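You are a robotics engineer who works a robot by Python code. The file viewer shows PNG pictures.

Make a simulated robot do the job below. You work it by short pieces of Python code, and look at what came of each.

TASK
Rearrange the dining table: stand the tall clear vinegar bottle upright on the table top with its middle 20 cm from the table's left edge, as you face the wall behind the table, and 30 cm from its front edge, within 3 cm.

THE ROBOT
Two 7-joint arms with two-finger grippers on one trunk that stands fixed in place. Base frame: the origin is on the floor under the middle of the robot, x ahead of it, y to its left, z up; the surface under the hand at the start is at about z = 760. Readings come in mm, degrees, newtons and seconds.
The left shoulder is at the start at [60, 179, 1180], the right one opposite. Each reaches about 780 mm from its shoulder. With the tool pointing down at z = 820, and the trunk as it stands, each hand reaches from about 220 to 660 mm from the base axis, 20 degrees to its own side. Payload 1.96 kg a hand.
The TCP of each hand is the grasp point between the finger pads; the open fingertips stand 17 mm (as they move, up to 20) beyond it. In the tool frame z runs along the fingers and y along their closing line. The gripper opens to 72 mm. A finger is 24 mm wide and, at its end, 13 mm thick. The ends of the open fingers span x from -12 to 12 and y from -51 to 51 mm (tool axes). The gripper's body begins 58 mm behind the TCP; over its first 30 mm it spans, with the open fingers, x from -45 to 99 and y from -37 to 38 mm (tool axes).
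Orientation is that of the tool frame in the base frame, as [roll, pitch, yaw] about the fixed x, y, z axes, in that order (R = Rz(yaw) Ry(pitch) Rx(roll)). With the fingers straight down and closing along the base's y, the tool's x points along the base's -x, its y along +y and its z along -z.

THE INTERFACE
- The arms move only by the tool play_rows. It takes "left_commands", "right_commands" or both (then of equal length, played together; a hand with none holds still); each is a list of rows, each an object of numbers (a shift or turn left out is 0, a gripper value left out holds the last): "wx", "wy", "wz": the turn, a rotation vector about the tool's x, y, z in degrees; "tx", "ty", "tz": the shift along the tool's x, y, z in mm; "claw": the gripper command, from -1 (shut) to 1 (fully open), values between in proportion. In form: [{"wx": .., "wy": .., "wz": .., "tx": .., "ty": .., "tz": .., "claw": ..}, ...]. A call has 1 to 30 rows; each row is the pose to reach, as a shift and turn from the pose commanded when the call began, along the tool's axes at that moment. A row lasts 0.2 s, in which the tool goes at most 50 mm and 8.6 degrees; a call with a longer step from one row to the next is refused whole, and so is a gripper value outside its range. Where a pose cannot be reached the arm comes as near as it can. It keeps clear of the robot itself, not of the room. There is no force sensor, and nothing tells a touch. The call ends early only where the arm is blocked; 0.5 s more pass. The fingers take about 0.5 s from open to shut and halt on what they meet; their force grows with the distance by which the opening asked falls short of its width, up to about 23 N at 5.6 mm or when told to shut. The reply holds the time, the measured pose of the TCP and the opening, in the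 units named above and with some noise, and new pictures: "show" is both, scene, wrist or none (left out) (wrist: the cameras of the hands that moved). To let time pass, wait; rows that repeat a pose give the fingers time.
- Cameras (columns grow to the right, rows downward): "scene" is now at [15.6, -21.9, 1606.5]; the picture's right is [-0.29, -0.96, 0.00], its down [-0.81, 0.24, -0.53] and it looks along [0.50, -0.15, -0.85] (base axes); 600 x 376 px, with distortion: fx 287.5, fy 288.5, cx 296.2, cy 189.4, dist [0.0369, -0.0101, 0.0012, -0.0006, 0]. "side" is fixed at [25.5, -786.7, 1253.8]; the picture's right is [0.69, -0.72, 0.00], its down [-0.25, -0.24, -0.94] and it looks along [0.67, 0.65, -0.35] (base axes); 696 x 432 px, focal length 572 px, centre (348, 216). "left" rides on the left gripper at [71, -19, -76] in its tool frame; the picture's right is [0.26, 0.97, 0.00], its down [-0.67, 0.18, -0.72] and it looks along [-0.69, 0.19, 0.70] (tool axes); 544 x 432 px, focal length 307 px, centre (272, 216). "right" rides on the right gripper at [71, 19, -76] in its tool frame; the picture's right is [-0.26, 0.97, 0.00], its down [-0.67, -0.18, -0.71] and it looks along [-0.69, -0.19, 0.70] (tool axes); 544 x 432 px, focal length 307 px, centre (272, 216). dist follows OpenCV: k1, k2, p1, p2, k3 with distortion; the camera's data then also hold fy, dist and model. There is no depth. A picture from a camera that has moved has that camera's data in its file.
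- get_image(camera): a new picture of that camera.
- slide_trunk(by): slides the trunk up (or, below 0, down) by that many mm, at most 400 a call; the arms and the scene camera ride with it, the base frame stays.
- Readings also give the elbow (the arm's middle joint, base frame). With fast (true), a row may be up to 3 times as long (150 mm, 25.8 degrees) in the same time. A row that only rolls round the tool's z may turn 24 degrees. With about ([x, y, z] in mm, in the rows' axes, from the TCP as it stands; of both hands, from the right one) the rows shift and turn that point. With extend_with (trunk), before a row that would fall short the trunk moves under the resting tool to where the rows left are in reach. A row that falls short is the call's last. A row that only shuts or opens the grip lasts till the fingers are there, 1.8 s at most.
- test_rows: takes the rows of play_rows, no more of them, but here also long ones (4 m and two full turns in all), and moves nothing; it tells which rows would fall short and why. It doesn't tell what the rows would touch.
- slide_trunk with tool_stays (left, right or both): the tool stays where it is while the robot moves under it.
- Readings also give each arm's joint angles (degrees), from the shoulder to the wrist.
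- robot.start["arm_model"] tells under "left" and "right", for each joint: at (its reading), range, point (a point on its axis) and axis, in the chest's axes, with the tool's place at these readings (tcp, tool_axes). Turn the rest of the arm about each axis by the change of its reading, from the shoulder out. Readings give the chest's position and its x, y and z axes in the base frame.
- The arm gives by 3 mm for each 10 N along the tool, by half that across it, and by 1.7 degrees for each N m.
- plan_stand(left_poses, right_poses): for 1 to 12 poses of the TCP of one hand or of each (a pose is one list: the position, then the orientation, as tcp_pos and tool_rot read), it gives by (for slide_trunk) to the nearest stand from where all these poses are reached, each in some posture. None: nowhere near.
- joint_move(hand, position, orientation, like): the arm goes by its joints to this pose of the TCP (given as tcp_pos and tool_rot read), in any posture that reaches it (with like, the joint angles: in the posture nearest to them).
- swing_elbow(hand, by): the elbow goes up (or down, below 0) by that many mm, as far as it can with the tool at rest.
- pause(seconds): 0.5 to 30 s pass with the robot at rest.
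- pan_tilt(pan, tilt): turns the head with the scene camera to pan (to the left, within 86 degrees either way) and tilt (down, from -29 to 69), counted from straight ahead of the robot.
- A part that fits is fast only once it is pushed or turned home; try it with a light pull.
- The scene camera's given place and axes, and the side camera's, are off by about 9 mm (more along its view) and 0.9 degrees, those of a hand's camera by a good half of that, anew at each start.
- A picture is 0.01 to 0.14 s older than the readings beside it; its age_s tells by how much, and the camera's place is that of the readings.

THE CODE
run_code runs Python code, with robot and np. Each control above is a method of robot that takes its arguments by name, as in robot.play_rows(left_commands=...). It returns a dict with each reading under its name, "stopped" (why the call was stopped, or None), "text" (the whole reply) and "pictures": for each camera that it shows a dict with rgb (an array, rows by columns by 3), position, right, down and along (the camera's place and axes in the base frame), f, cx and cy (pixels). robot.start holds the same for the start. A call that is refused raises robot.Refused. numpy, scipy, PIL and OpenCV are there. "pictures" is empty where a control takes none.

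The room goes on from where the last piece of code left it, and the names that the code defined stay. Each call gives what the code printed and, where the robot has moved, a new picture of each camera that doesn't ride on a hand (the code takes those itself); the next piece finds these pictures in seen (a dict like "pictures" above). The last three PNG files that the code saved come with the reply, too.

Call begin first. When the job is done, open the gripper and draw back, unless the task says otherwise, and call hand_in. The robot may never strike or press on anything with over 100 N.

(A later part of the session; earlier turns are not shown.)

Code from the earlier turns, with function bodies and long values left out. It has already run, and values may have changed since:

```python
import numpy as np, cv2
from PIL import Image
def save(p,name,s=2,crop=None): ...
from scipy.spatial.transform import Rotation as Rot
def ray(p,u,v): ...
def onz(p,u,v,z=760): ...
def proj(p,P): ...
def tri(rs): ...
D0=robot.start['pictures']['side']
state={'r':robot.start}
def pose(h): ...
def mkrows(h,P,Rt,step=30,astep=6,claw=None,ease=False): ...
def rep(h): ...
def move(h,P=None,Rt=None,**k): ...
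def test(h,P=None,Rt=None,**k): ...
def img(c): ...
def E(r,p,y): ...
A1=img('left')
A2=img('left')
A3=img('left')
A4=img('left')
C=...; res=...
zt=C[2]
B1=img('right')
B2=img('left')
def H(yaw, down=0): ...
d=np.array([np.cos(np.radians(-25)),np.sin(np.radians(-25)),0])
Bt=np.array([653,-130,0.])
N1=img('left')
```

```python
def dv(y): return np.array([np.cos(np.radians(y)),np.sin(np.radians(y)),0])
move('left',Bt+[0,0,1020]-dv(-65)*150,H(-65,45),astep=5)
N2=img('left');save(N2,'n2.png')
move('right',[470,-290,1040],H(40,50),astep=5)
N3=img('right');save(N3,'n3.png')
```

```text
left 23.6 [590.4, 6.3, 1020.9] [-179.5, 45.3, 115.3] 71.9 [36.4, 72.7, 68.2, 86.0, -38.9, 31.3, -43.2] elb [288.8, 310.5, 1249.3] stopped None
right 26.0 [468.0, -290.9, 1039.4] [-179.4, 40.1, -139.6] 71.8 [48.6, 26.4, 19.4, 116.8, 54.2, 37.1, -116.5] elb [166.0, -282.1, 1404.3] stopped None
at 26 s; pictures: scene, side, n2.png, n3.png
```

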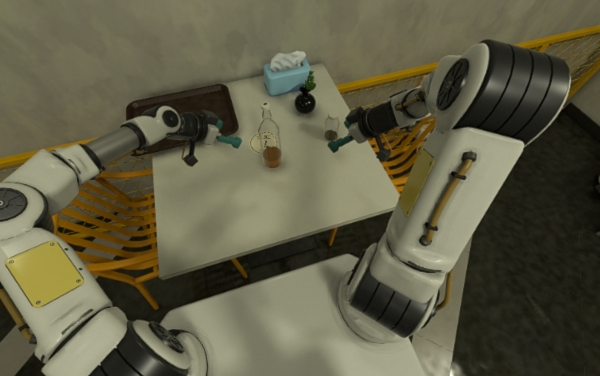

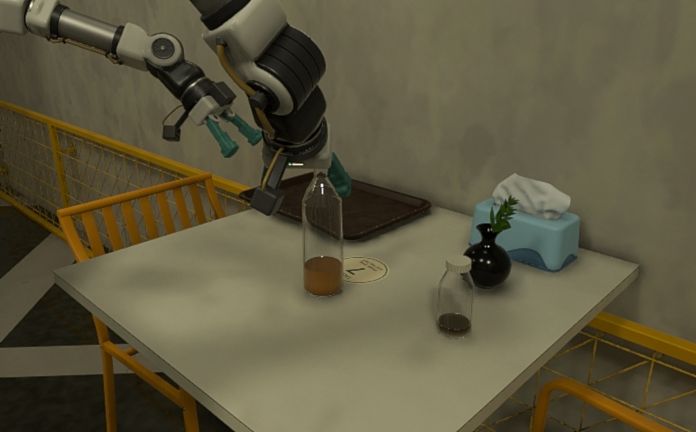

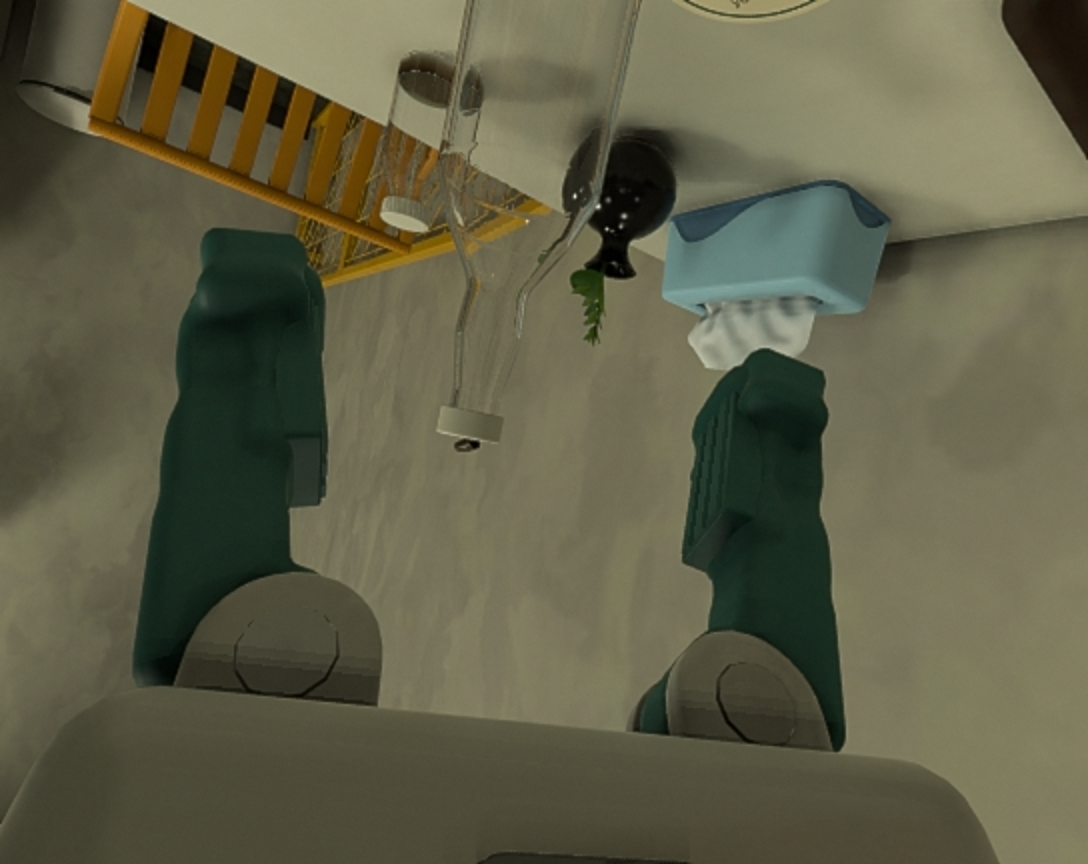

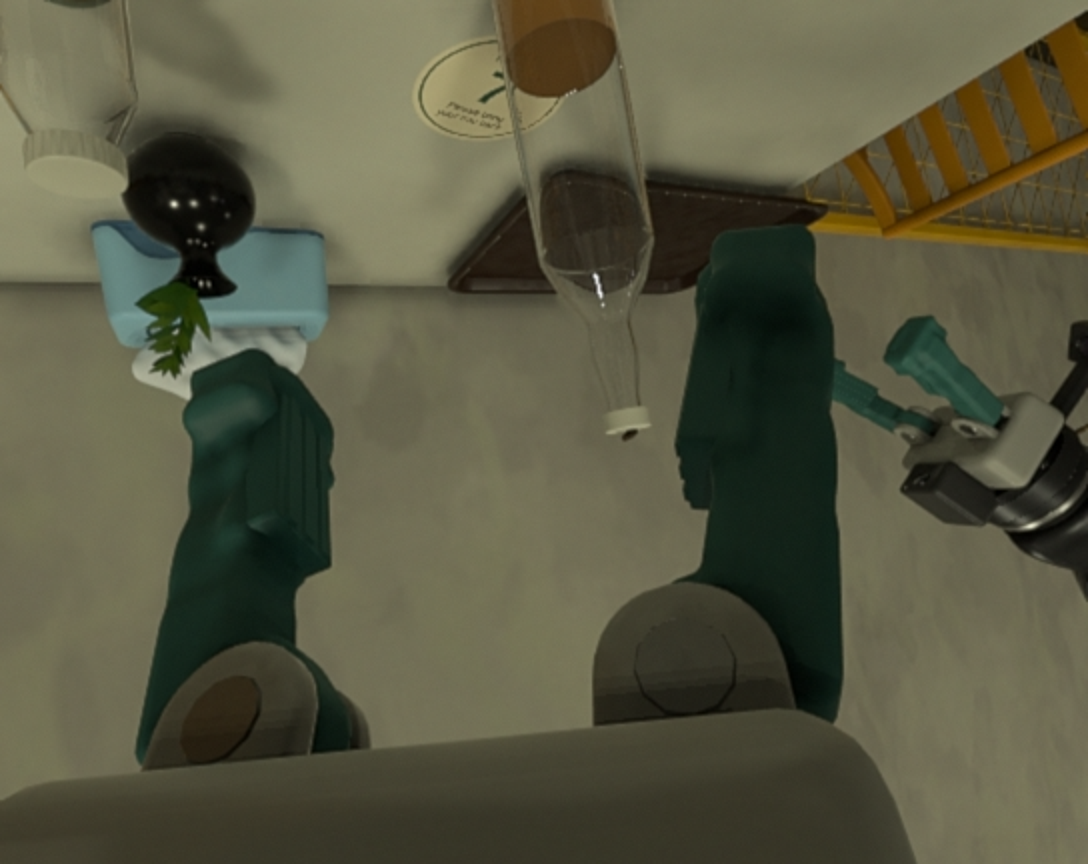

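```python
def r2(p,u,v): return ray(p,u/2-.25,v/2-.25)
cap,res=tri([r2(N1,476,427),r2(N2,470,424)]);print(cap,res)
cap3,res=tri([r2(N1,476,427),r2(N2,470,424),r2(N3,628,420)]);print(cap3,res)
print('shoulder',tri([r2(N1,523,183),r2(N2,519,183),r2(N3,596,248)]))
def prof(p,a,b,c):
    out=[]
    for u,v in (a,b):
        o,dd=r2(p,u,v); n=(c-o)[:2]; n/=np.linalg.norm(n); t=((c-o)[:2]@n)/(dd[:2]@n); out.append(o+t*dd)
    print('w',np.linalg.norm(out[0]-out[1]).round(1),'mid',(out[0]+out[1])/2)
for a,b in [((444,423),(508,431)),((456,405),(505,412)),((458,345),(521,352)),((466,295),(530,303)),((442,170),(602,197)),((471,0),(643,10))]: prof(N1,a,b,cap)
```

```text
[ 648.6 -128.4 1024.9] [0.7, 0.7]
[ 653.3 -132.9 1023.5] [3.4, 2.1, 3.4]
shoulder (array([ 654.7, -133.6,  920.8]), [3.2, 2.1, 2.3])
w 25.7 mid [ 648.6 -128.3 1025.6]
w 19.8 mid [ 648.7 -128.  1018. ]
w 25.4 mid [ 648.4 -128.9  993.6]
w 25.8 mid [ 648.3 -129.2  973.4]
w 65.1 mid [ 648.7 -128.2  925.7]
w 70.1 mid [ 648.8 -127.8  851.8]
at 26 s; pictures: none, as the robot has not moved
```

```python
G=np.array([650,-129.5,993.])
move('left',Bt+[0,0,1010]-dv(-25)*150,H(-25,30),astep=5)
move('left',G-dv(-25)*90,H(-25,0),astep=5,claw=1)
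P1=img('left');save(P1,'p1.png');P1r=img('right');save(P1r,'p1r.png')
```

```text
left 28.4 [516.6, -65.2, 1010.2] [179.8, 59.9, 154.7] 71.9 [-10.5, 39.0, 20.7, 118.2, 13.1, -37.1, -21.0] elb [249.5, 132.1, 1371.1] stopped None
left 30.6 [567.4, -91.4, 992.9] [87.0, 89.9, 62.1] 71.9 [-12.9, 63.3, 18.5, 100.4, -3.6, -71.7, -15.5] elb [307.4, 108.9, 1269.8] stopped None
at 31 s; pictures: scene, side, p1.png, p1r.png
```

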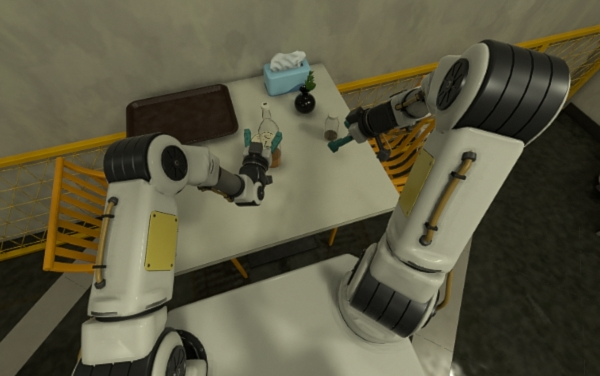

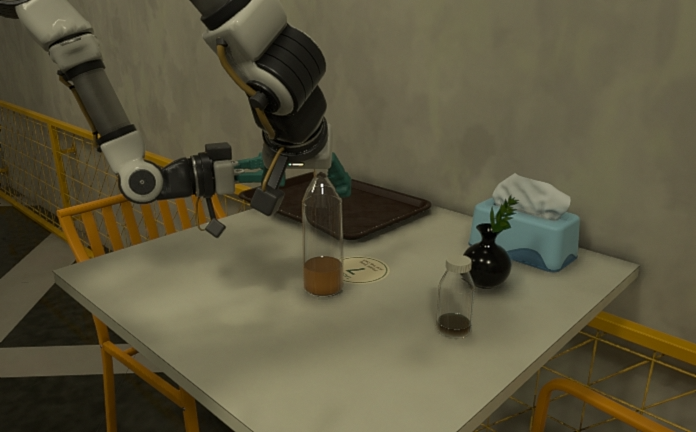

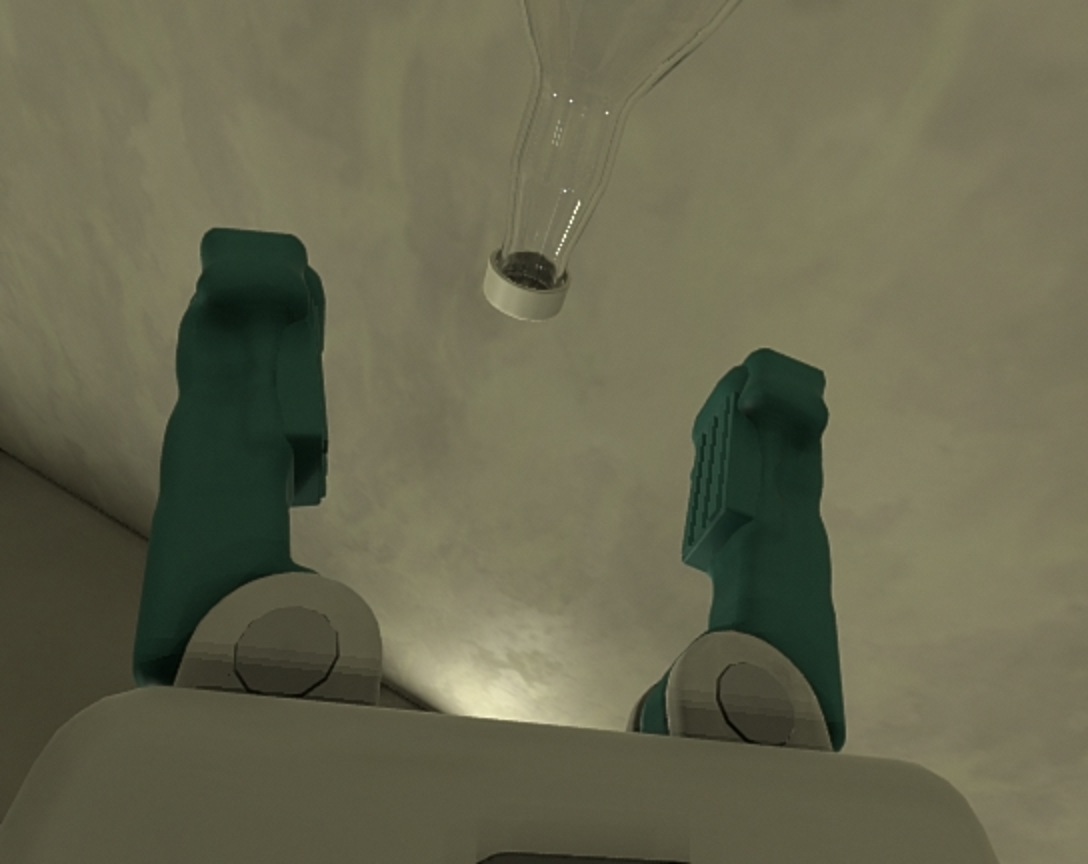

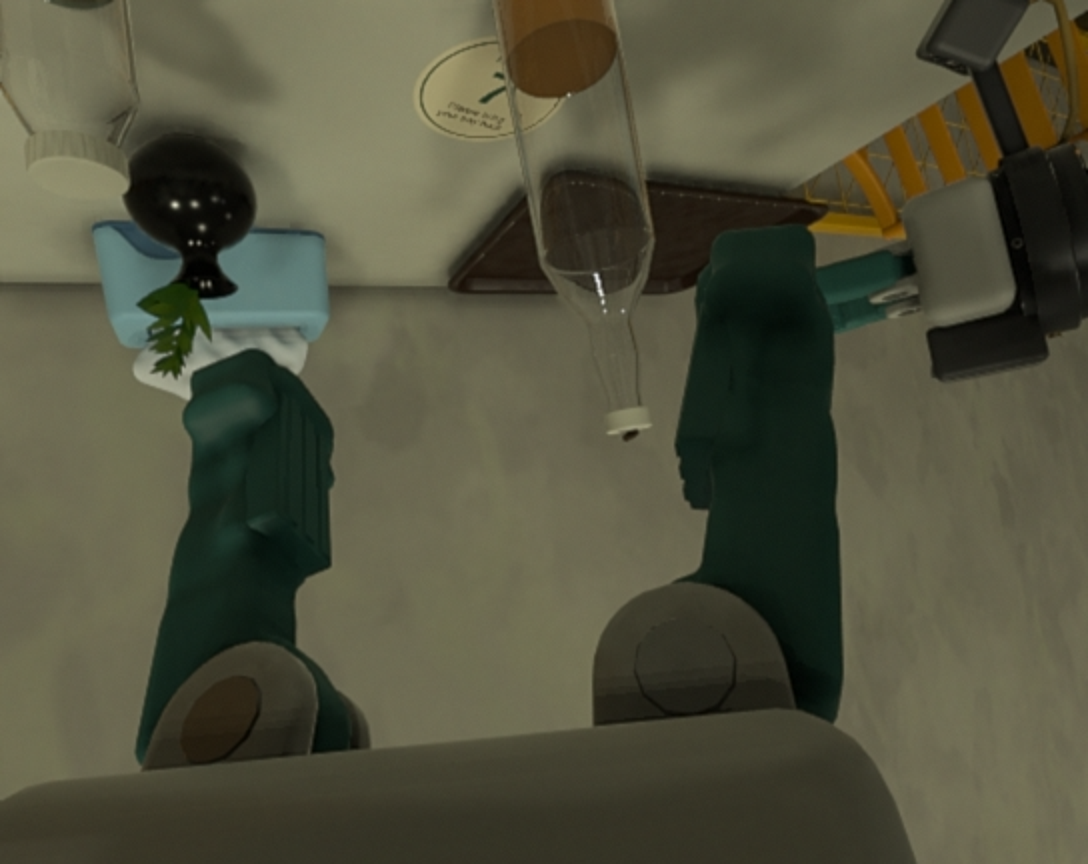

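```python
print(tri([r2(N1,476,427),r2(N2,470,424),r2(P1,527,285)]))
move('left',G-dv(-25)*40,H(-25,0),step=15)
P2=img('left');save(P2,'p2.png');P2r=img('right');save(P2r,'p2r.png')
print(proj(P2,cap)*2)
```

```text
(array([ 648.3, -128.1, 1025. ]), [0.7, 0.8, 0.1])
left 31.9 [614.9, -114.9, 995.9] [82.0, 89.8, 57.2] 71.9 [-14.9, 68.4, 18.2, 85.9, -3.5, -62.5, -15.4] elb [310.6, 97.3, 1247.4] stopped None
[520.8 395.9]
at 32 s; pictures: scene, side, p2.png, p2r.png
```

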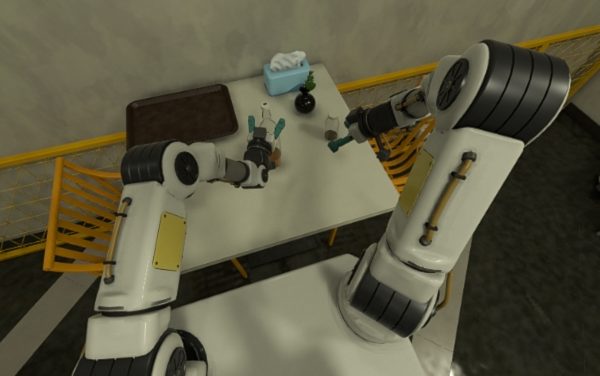

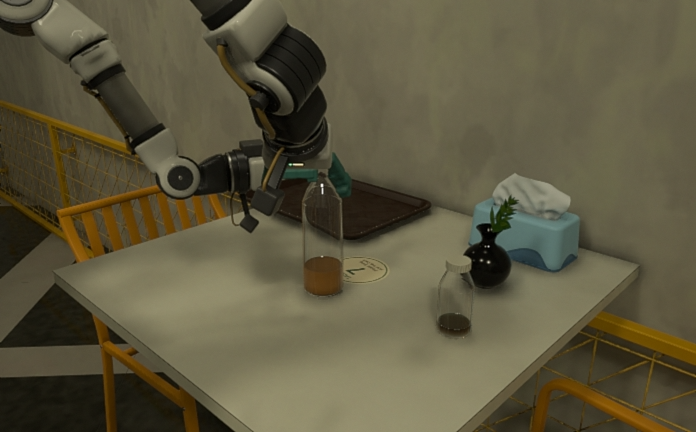

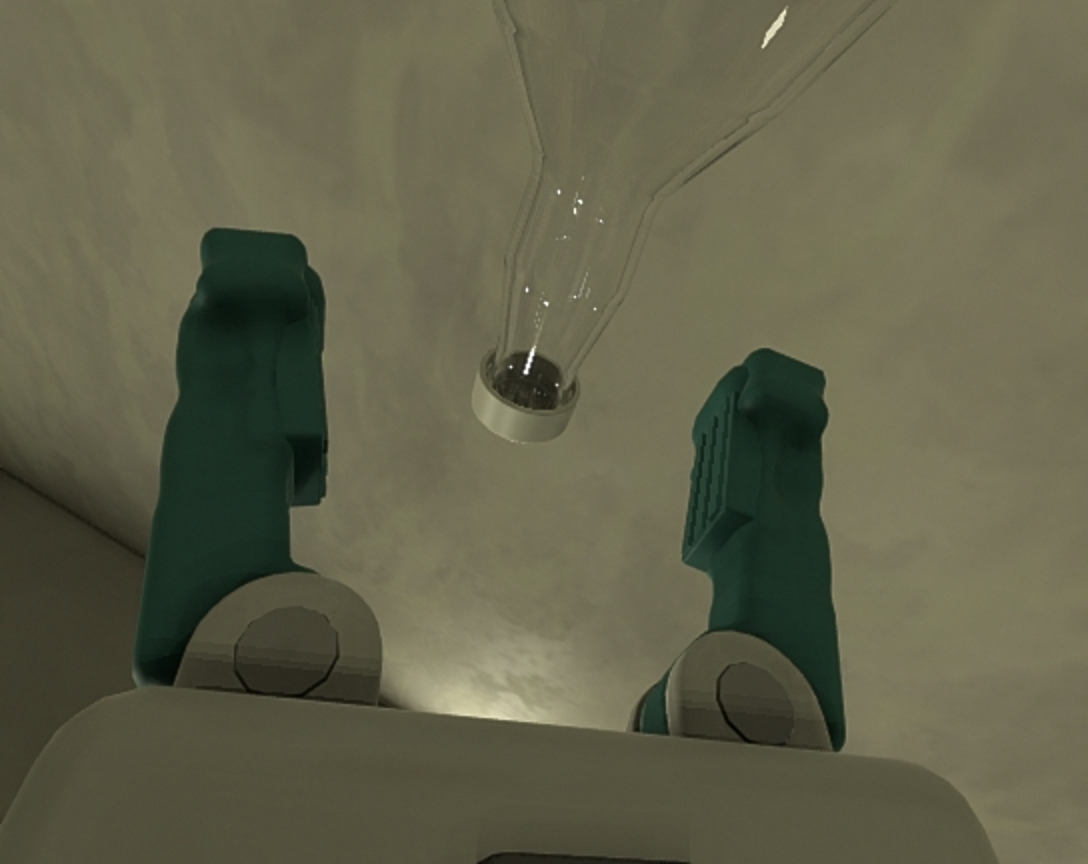

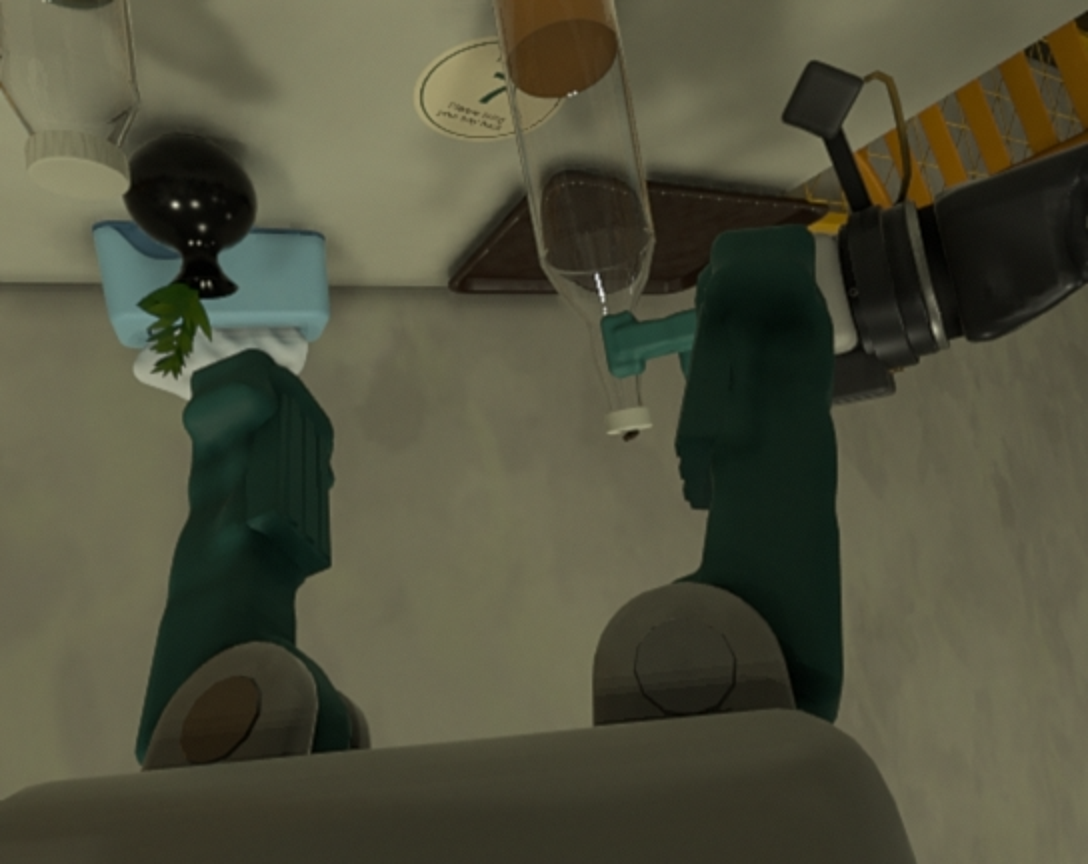

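```python
def settle(h,n=3):
    ps=[]
    for i in range(n):
        state['r']=robot.pause(seconds=0.5); ps.append(state['r'][h+'_tcp_pos'])
    print(np.array(ps)); state['r']=dict(state['r']); state['r'][h+'_tcp_pos']=list(np.mean(ps,0))
settle('left')
G=np.array([649.5,-129,990.])
move('left',G,H(-25,0),step=10)
P3=img('left');save(P3,'p3.png');P3r=img('right');save(P3r,'p3r.png')
print(proj(P3,cap)*2, proj(P3,pose('left')[0])*2)
```

```text
[[ 614.9 -114.8  995.9]
 [ 614.8 -114.8  996. ]
 [ 614.8 -114.8  996. ]]
left 34.5 [649.7, -129.3, 987.8] [71.6, 89.8, 46.6] 71.9 [-16.6, 74.3, 17.7, 72.9, -4.1, -55.7, -14.8] elb [316.2, 93.3, 1221.0] stopped None
[502.2 535.2] [546.5 407.8]
at 35 s; pictures: scene, side, p3.png, p3r.png
```

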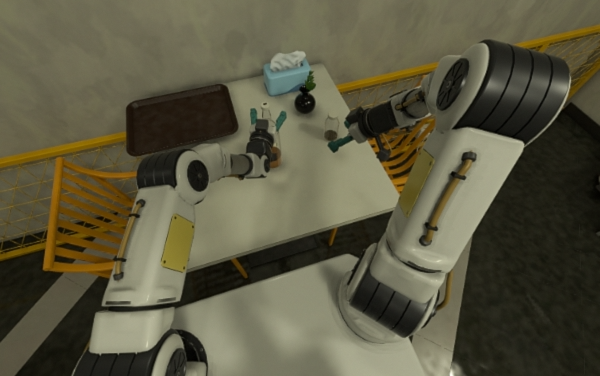

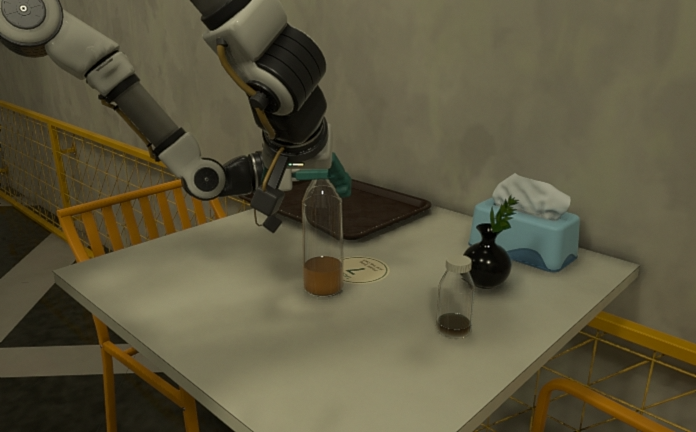

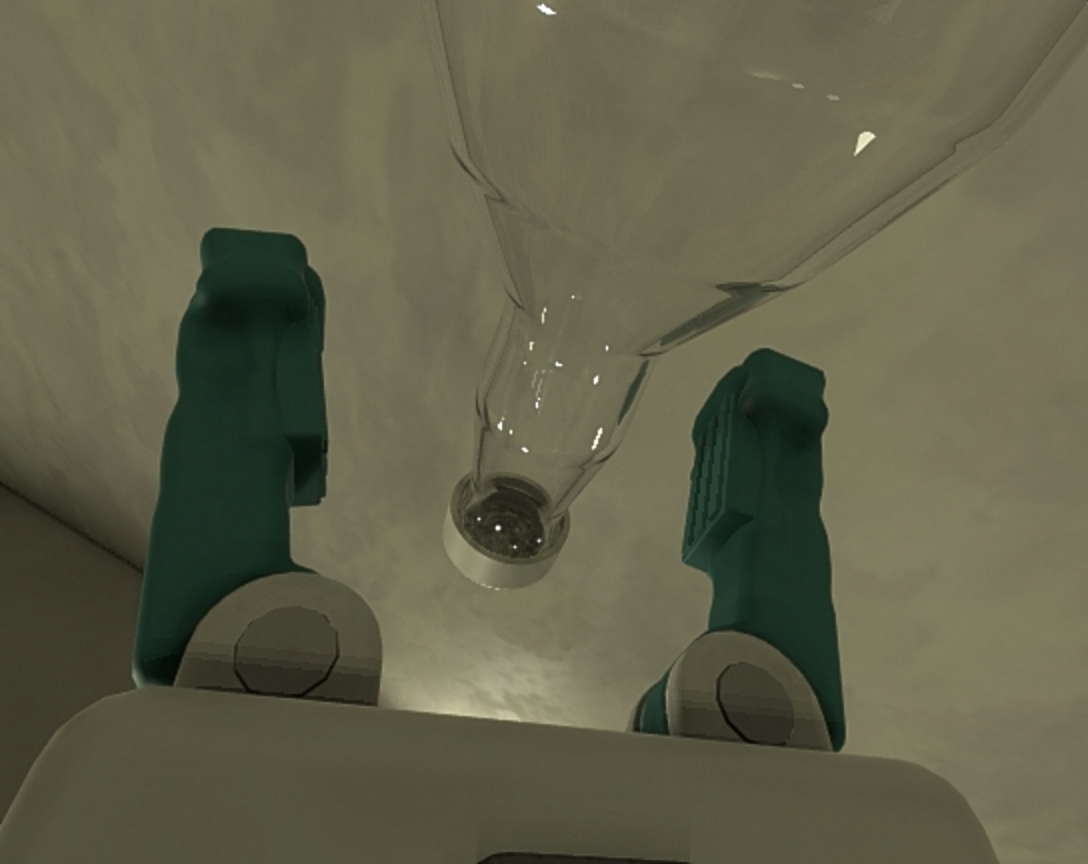

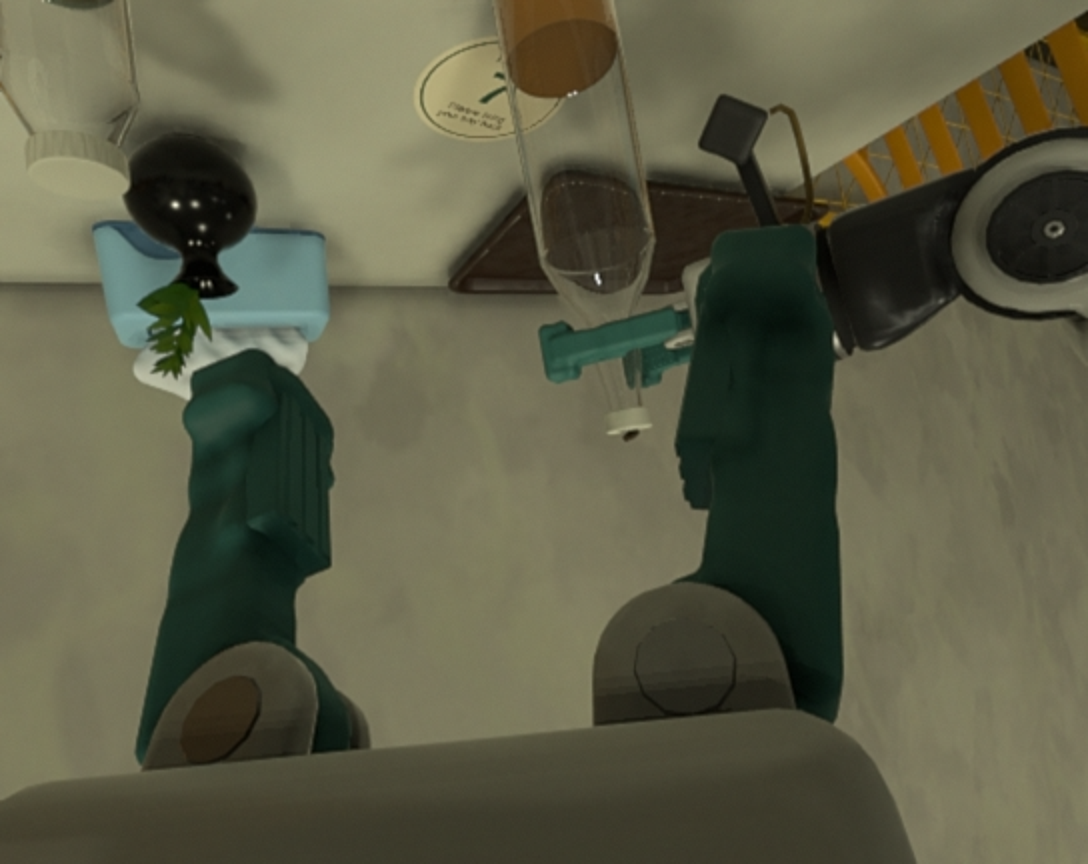

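```python
state['r']=robot.play_rows(left_commands=[{'claw':0.22}]*2);rep('left')
P4=img('left');save(P4,'p4.png',4,(120,90,420,340))
S=img('scene');save(S,'s4.png',10,(235,90,305,175))
```

```text
left 35.5 [648.9, -127.4, 987.8] [106.4, 89.8, 81.5] 44.0 [-16.5, 74.2, 17.7, 73.1, -4.1, -55.7, -14.8] elb [314.7, 93.1, 1221.7] stopped None
at 36 s; pictures: scene, side, p4.png, s4.png
```

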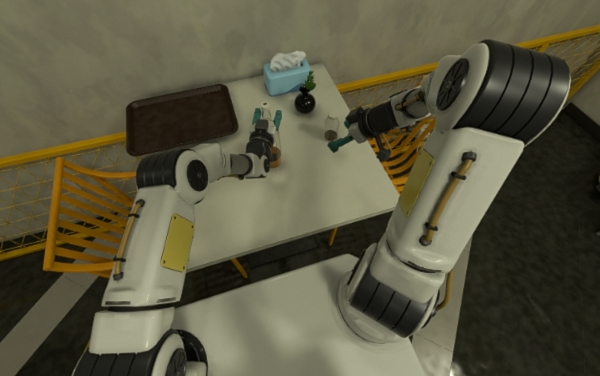

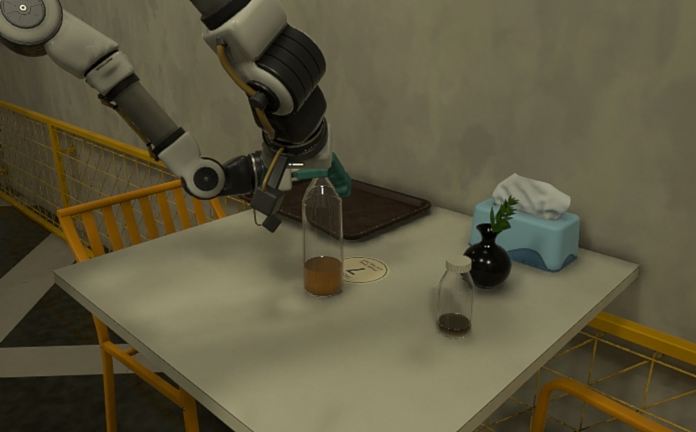

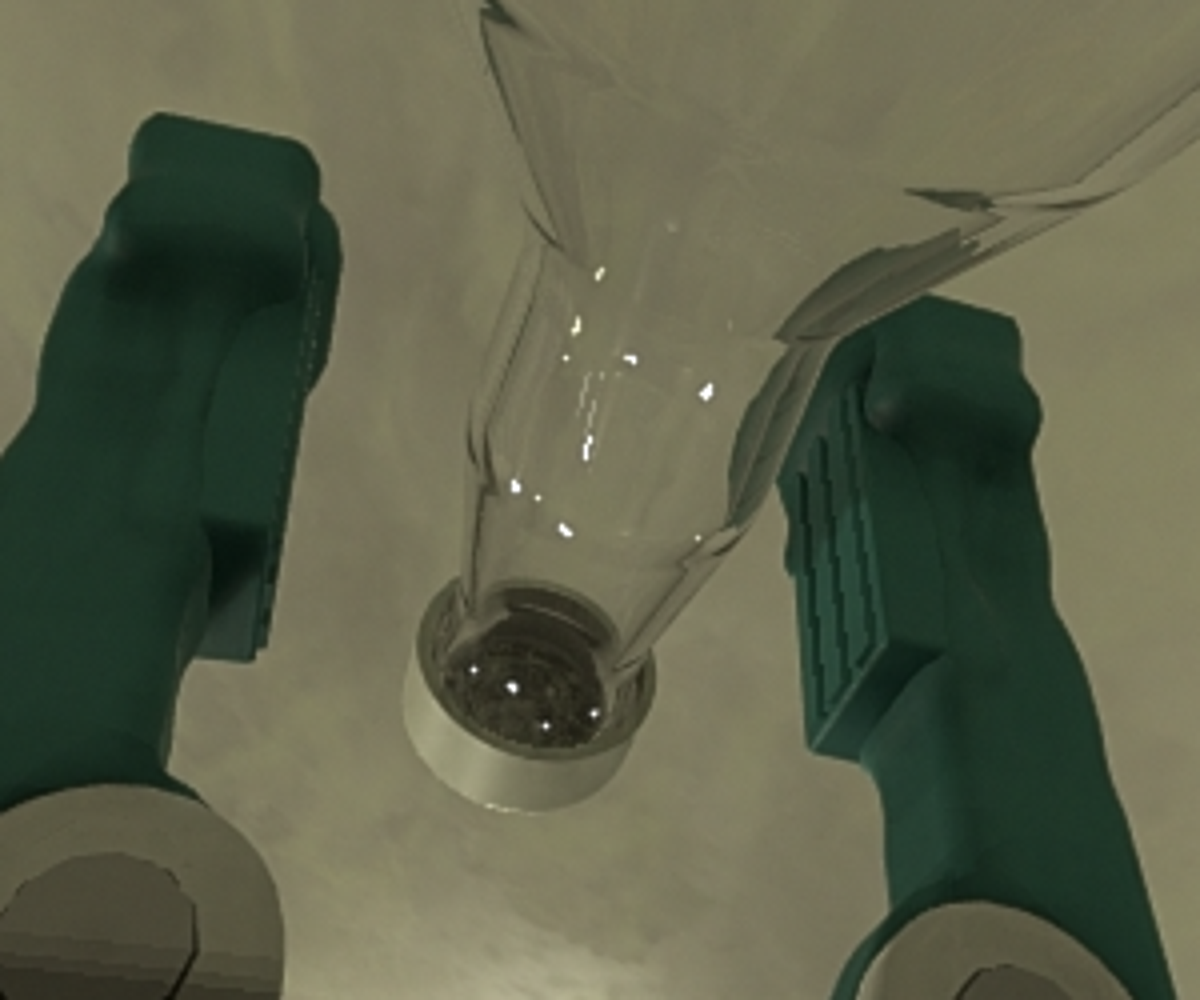

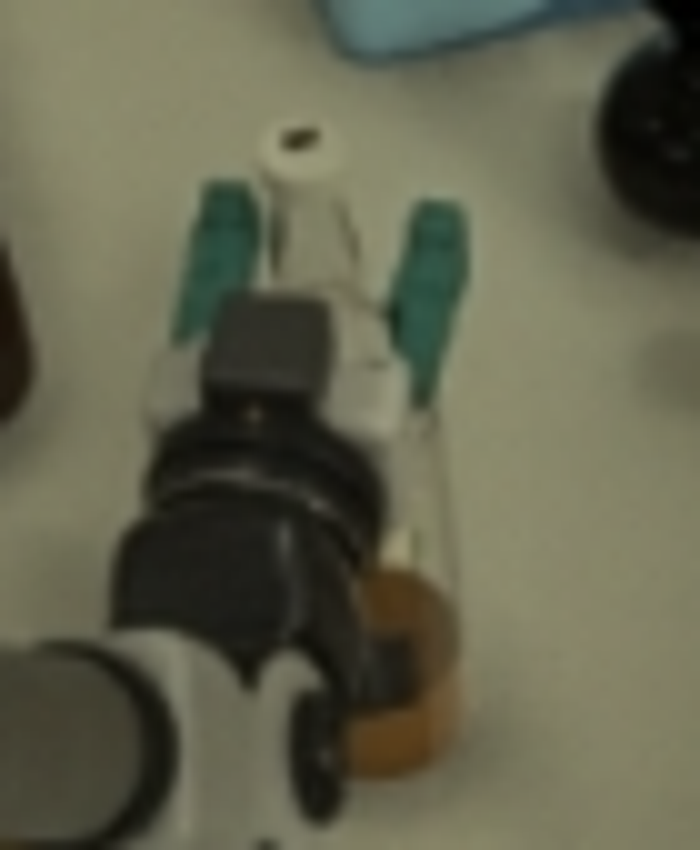

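```python
state['r']=robot.play_rows(left_commands=[{'ty':2.2,'tz':1.5,'tx':-1},{'ty':4.5,'tz':3,'tx':-2}]);rep('left')
state['r']=robot.play_rows(left_commands=[{'claw':-0.05}]*2);rep('left')
P5=img('left');save(P5,'p5.png',4,(120,90,420,340))
```

```text
left 36.3 [653.6, -125.8, 989.7] [106.7, 89.9, 81.7] 44.0 [-16.2, 74.3, 17.5, 72.1, -4.7, -54.8, -14.3] elb [313.4, 94.6, 1219.6] stopped None
left 37.3 [653.6, -126.0, 989.4] [21.3, 89.9, -3.6] 33.8 [-16.2, 74.5, 17.5, 71.9, -4.8, -54.9, -14.1] elb [314.1, 94.6, 1219.1] stopped None
at 37 s; pictures: scene, side, p5.png
```

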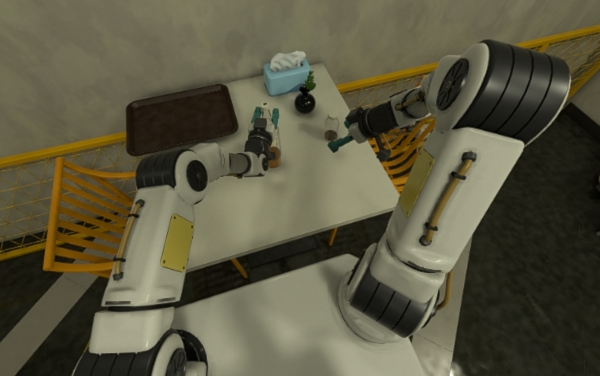

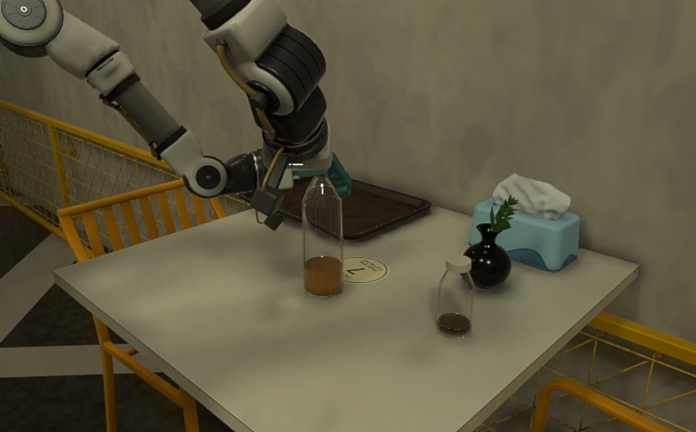

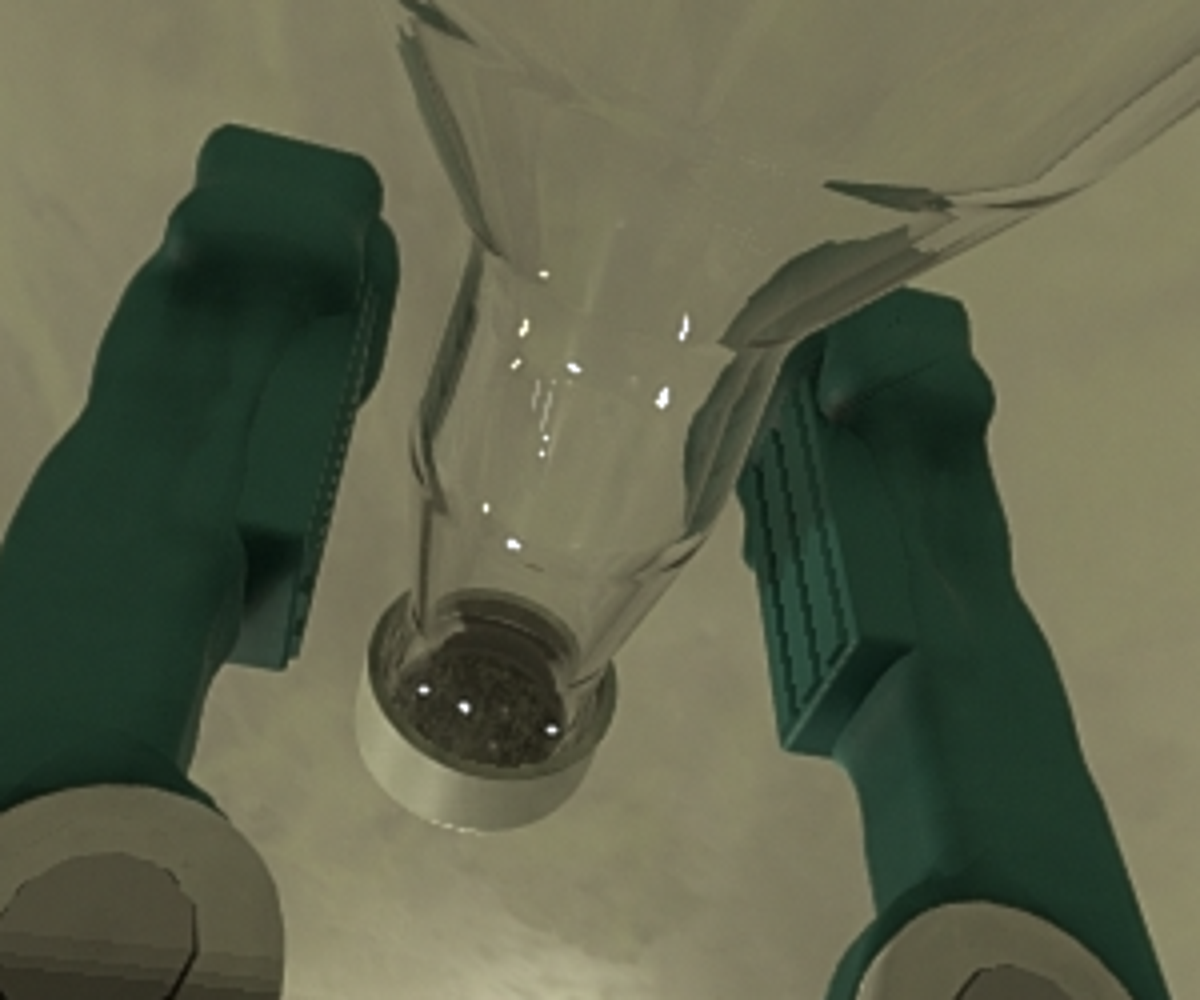

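```python
state['r']=robot.play_rows(left_commands=[{'claw':-0.2},{'claw':-0.35},{'claw':-0.6},{'claw':-1},{'claw':-1}]);rep('left')
Gp,GR=pose('left')
P6=img('left');save(P6,'p6.png',4,(120,90,420,340));P6r=img('right');save(P6r,'p6r.png')
```

```text
left 40.5 [654.1, -124.4, 989.8] [-65.6, 89.6, -90.7] 18.4 [-16.1, 74.4, 17.6, 72.3, -4.8, -55.2, -13.8] elb [314.1, 94.6, 1219.1] stopped None
at 41 s; pictures: scene, side, p6.png, p6r.png
```

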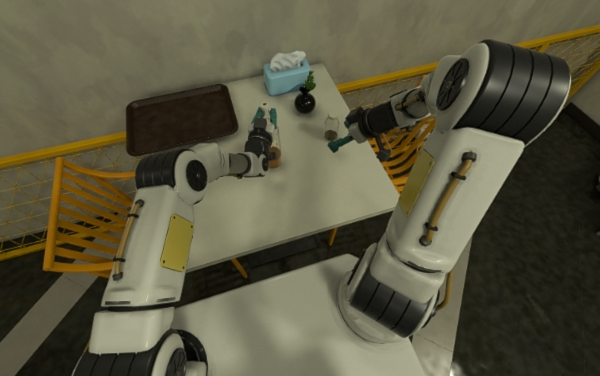

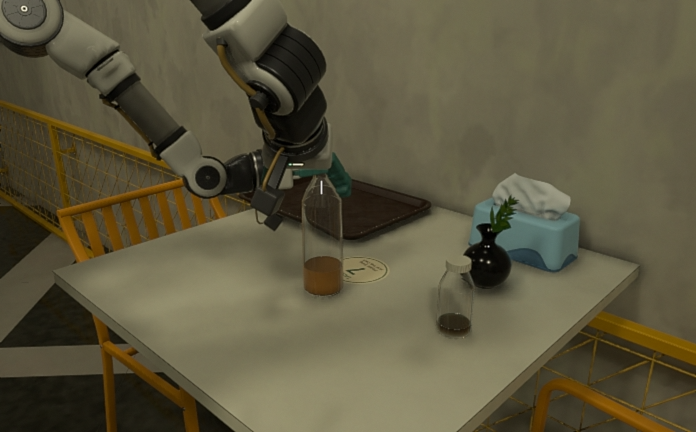

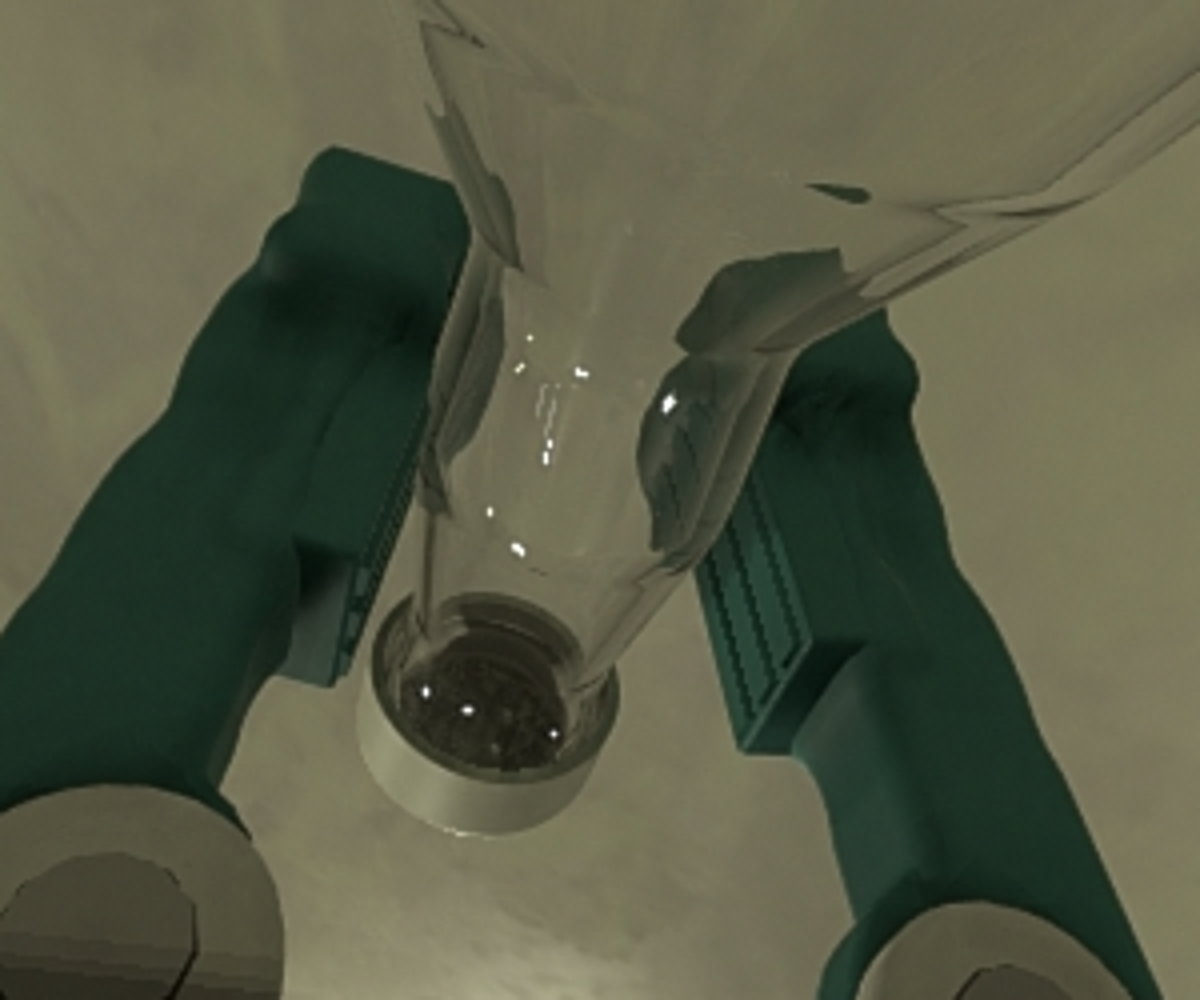

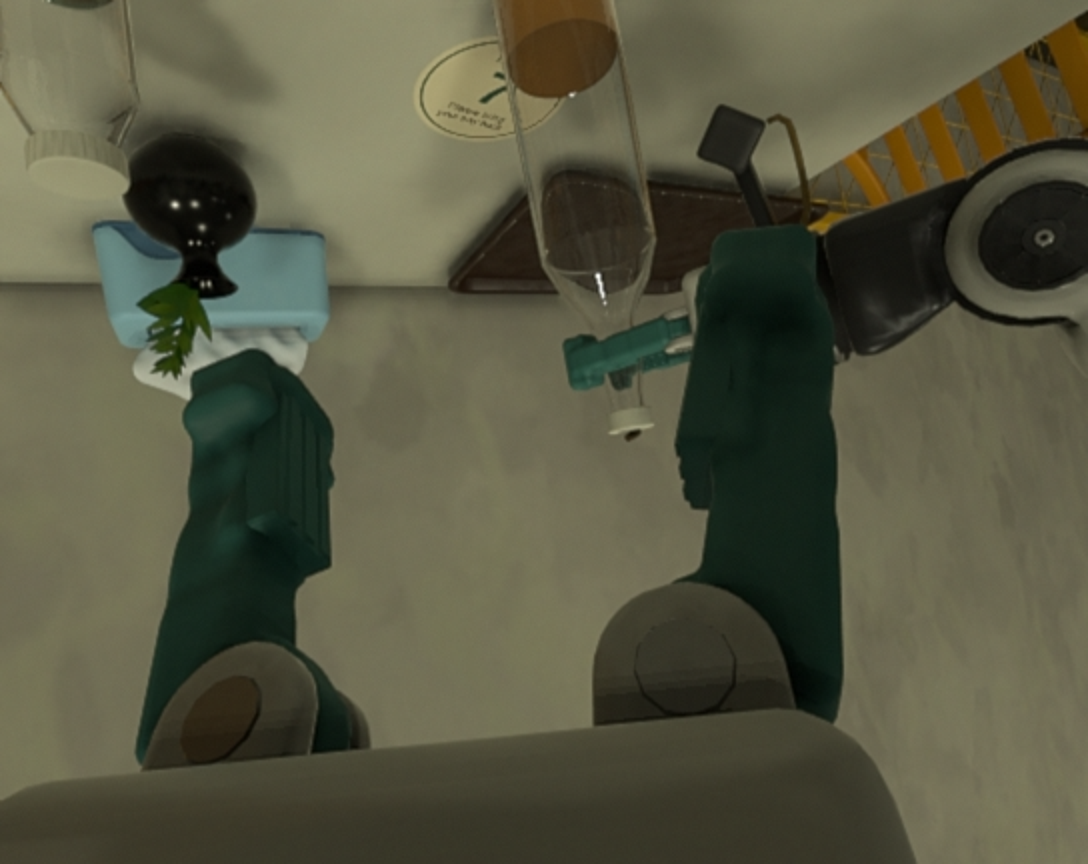

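```python
state['r']=robot.play_rows(left_commands=[{'tx':-t} for t in (2,5,9,14,20,25,28,30)]);rep('left')
state['r']=robot.pause(seconds=1);rep('left')
P7=img('left');save(P7,'p7.png',4,(120,90,420,340));P7r=img('right');save(P7r,'p7r.png')
```

```text
left 42.6 [653.9, -125.2, 1021.1] [-56.5, 89.7, -81.4] 18.8 [-15.4, 68.9, 18.1, 76.5, -3.4, -53.9, -14.6] elb [311.4, 96.6, 1246.6] stopped None
left 43.6 [653.8, -125.3, 1021.0] [-70.8, 89.3, -95.7] 17.1 [-15.3, 69.0, 18.3, 76.4, -3.5, -54.0, -14.3] elb [311.4, 96.6, 1246.6] stopped None
at 44 s; pictures: scene, side, p7.png, p7r.png
```

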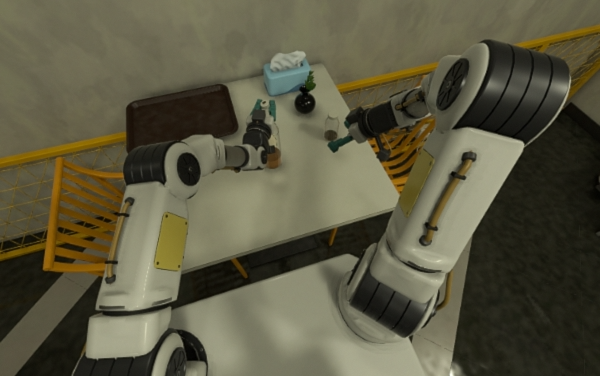

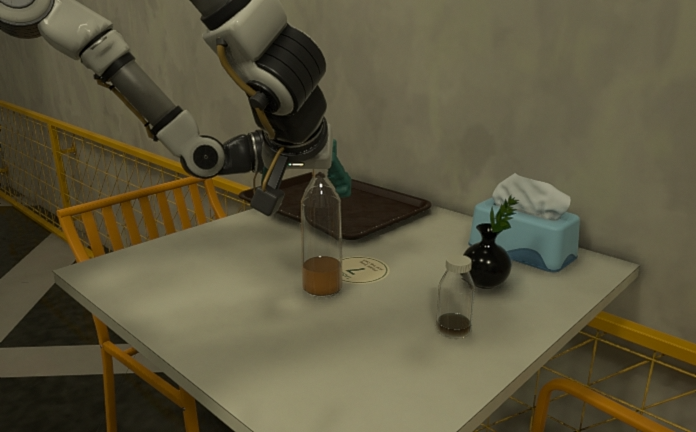

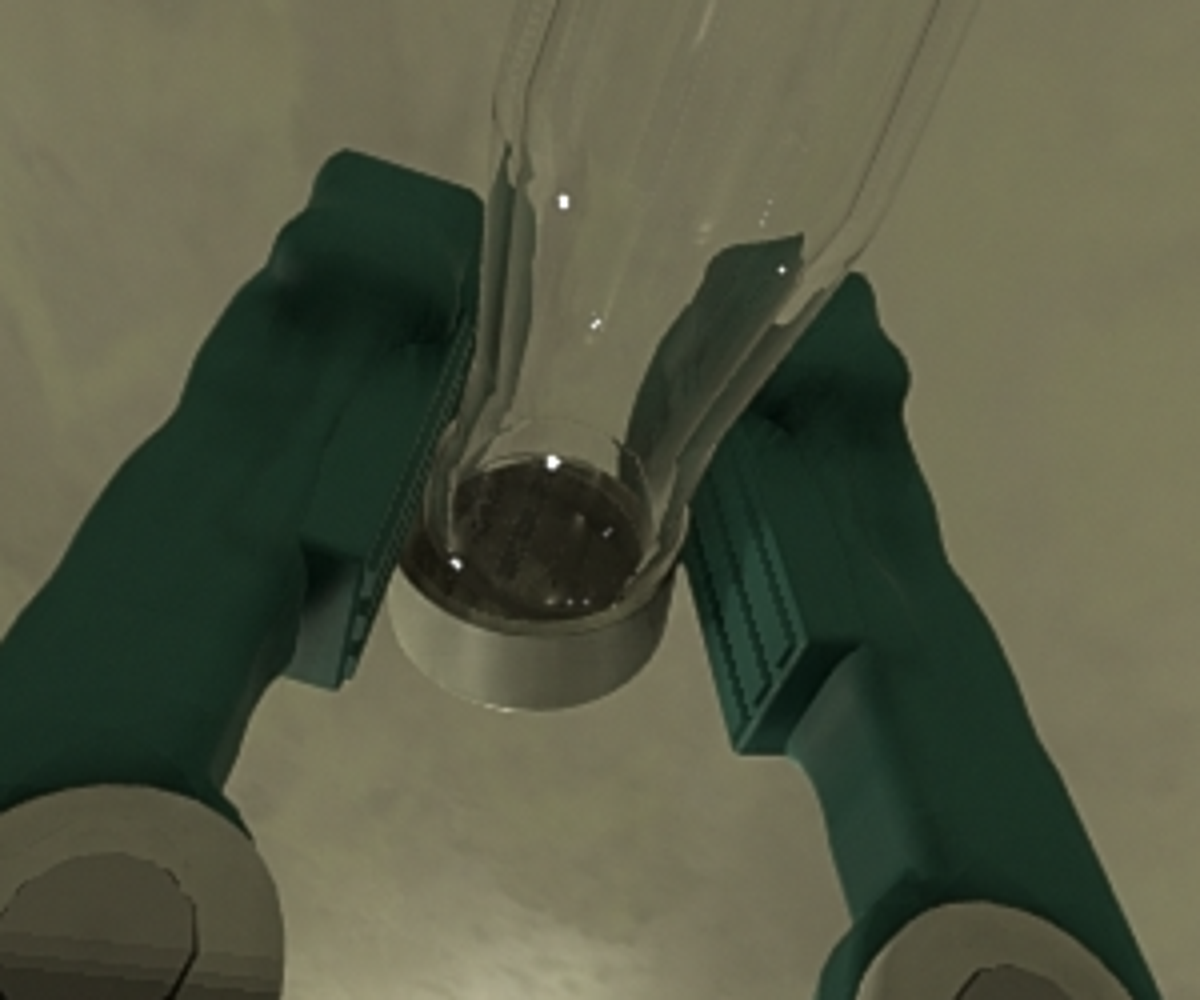

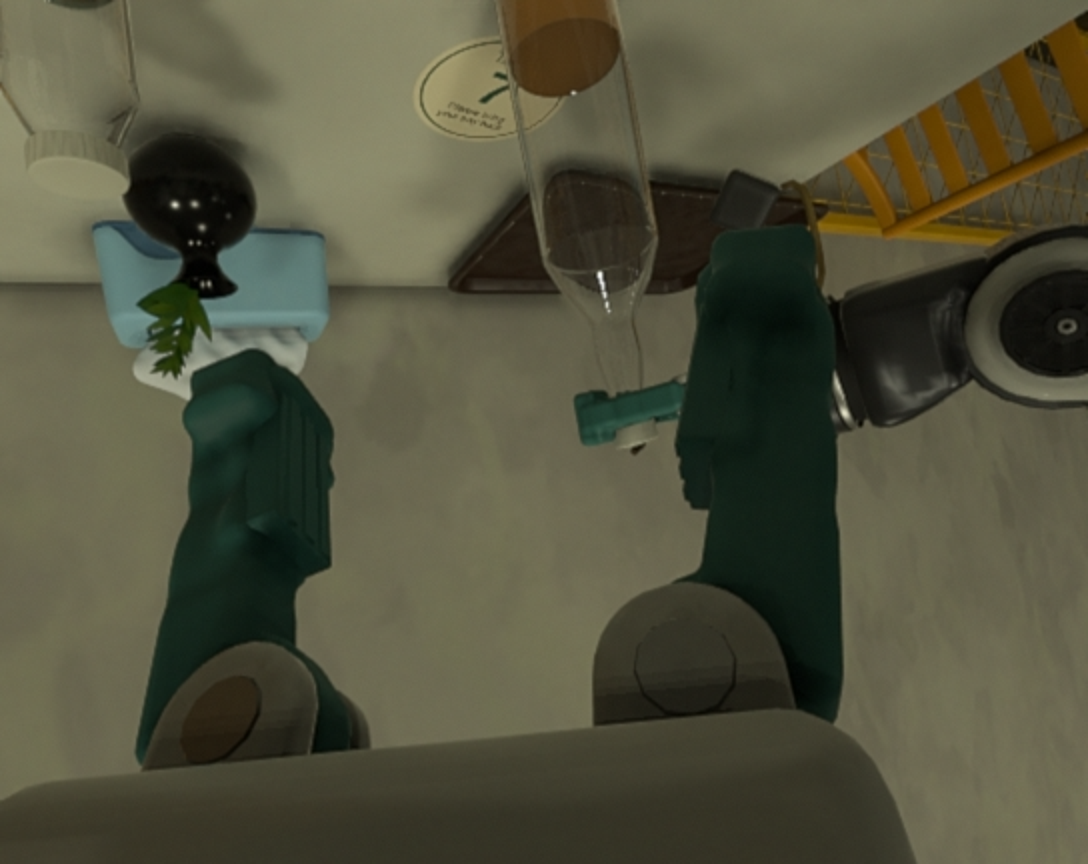

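```python
Q=img('right')
def crop(p,box,s):
    im=Image.fromarray(np.asarray(p['rgb']).astype(np.uint8)).crop(box); return im.resize((int(im.width*s),int(im.height*s)),Image.BICUBIC)
def side_by(ims,name):
    W=sum(i.width for i in ims);Hh=max(i.height for i in ims);o=Image.new('RGB',(W,Hh));x=0
    for i in ims:o.paste(i,(x,0));x+=i.width
    o.save(name)
side_by([crop(p,(275,130,345,240),8) for p in (N3,P6r,Q)],'cmp.png')
Dn=img('side')
side_by([crop(p,(290,130,360,310),6) for p in (D0,Dn)],'cmp2.png')
save(img('left'),'l.png',2)
```

```text
at 44 s; pictures: cmp.png, cmp2.png, l.png
```

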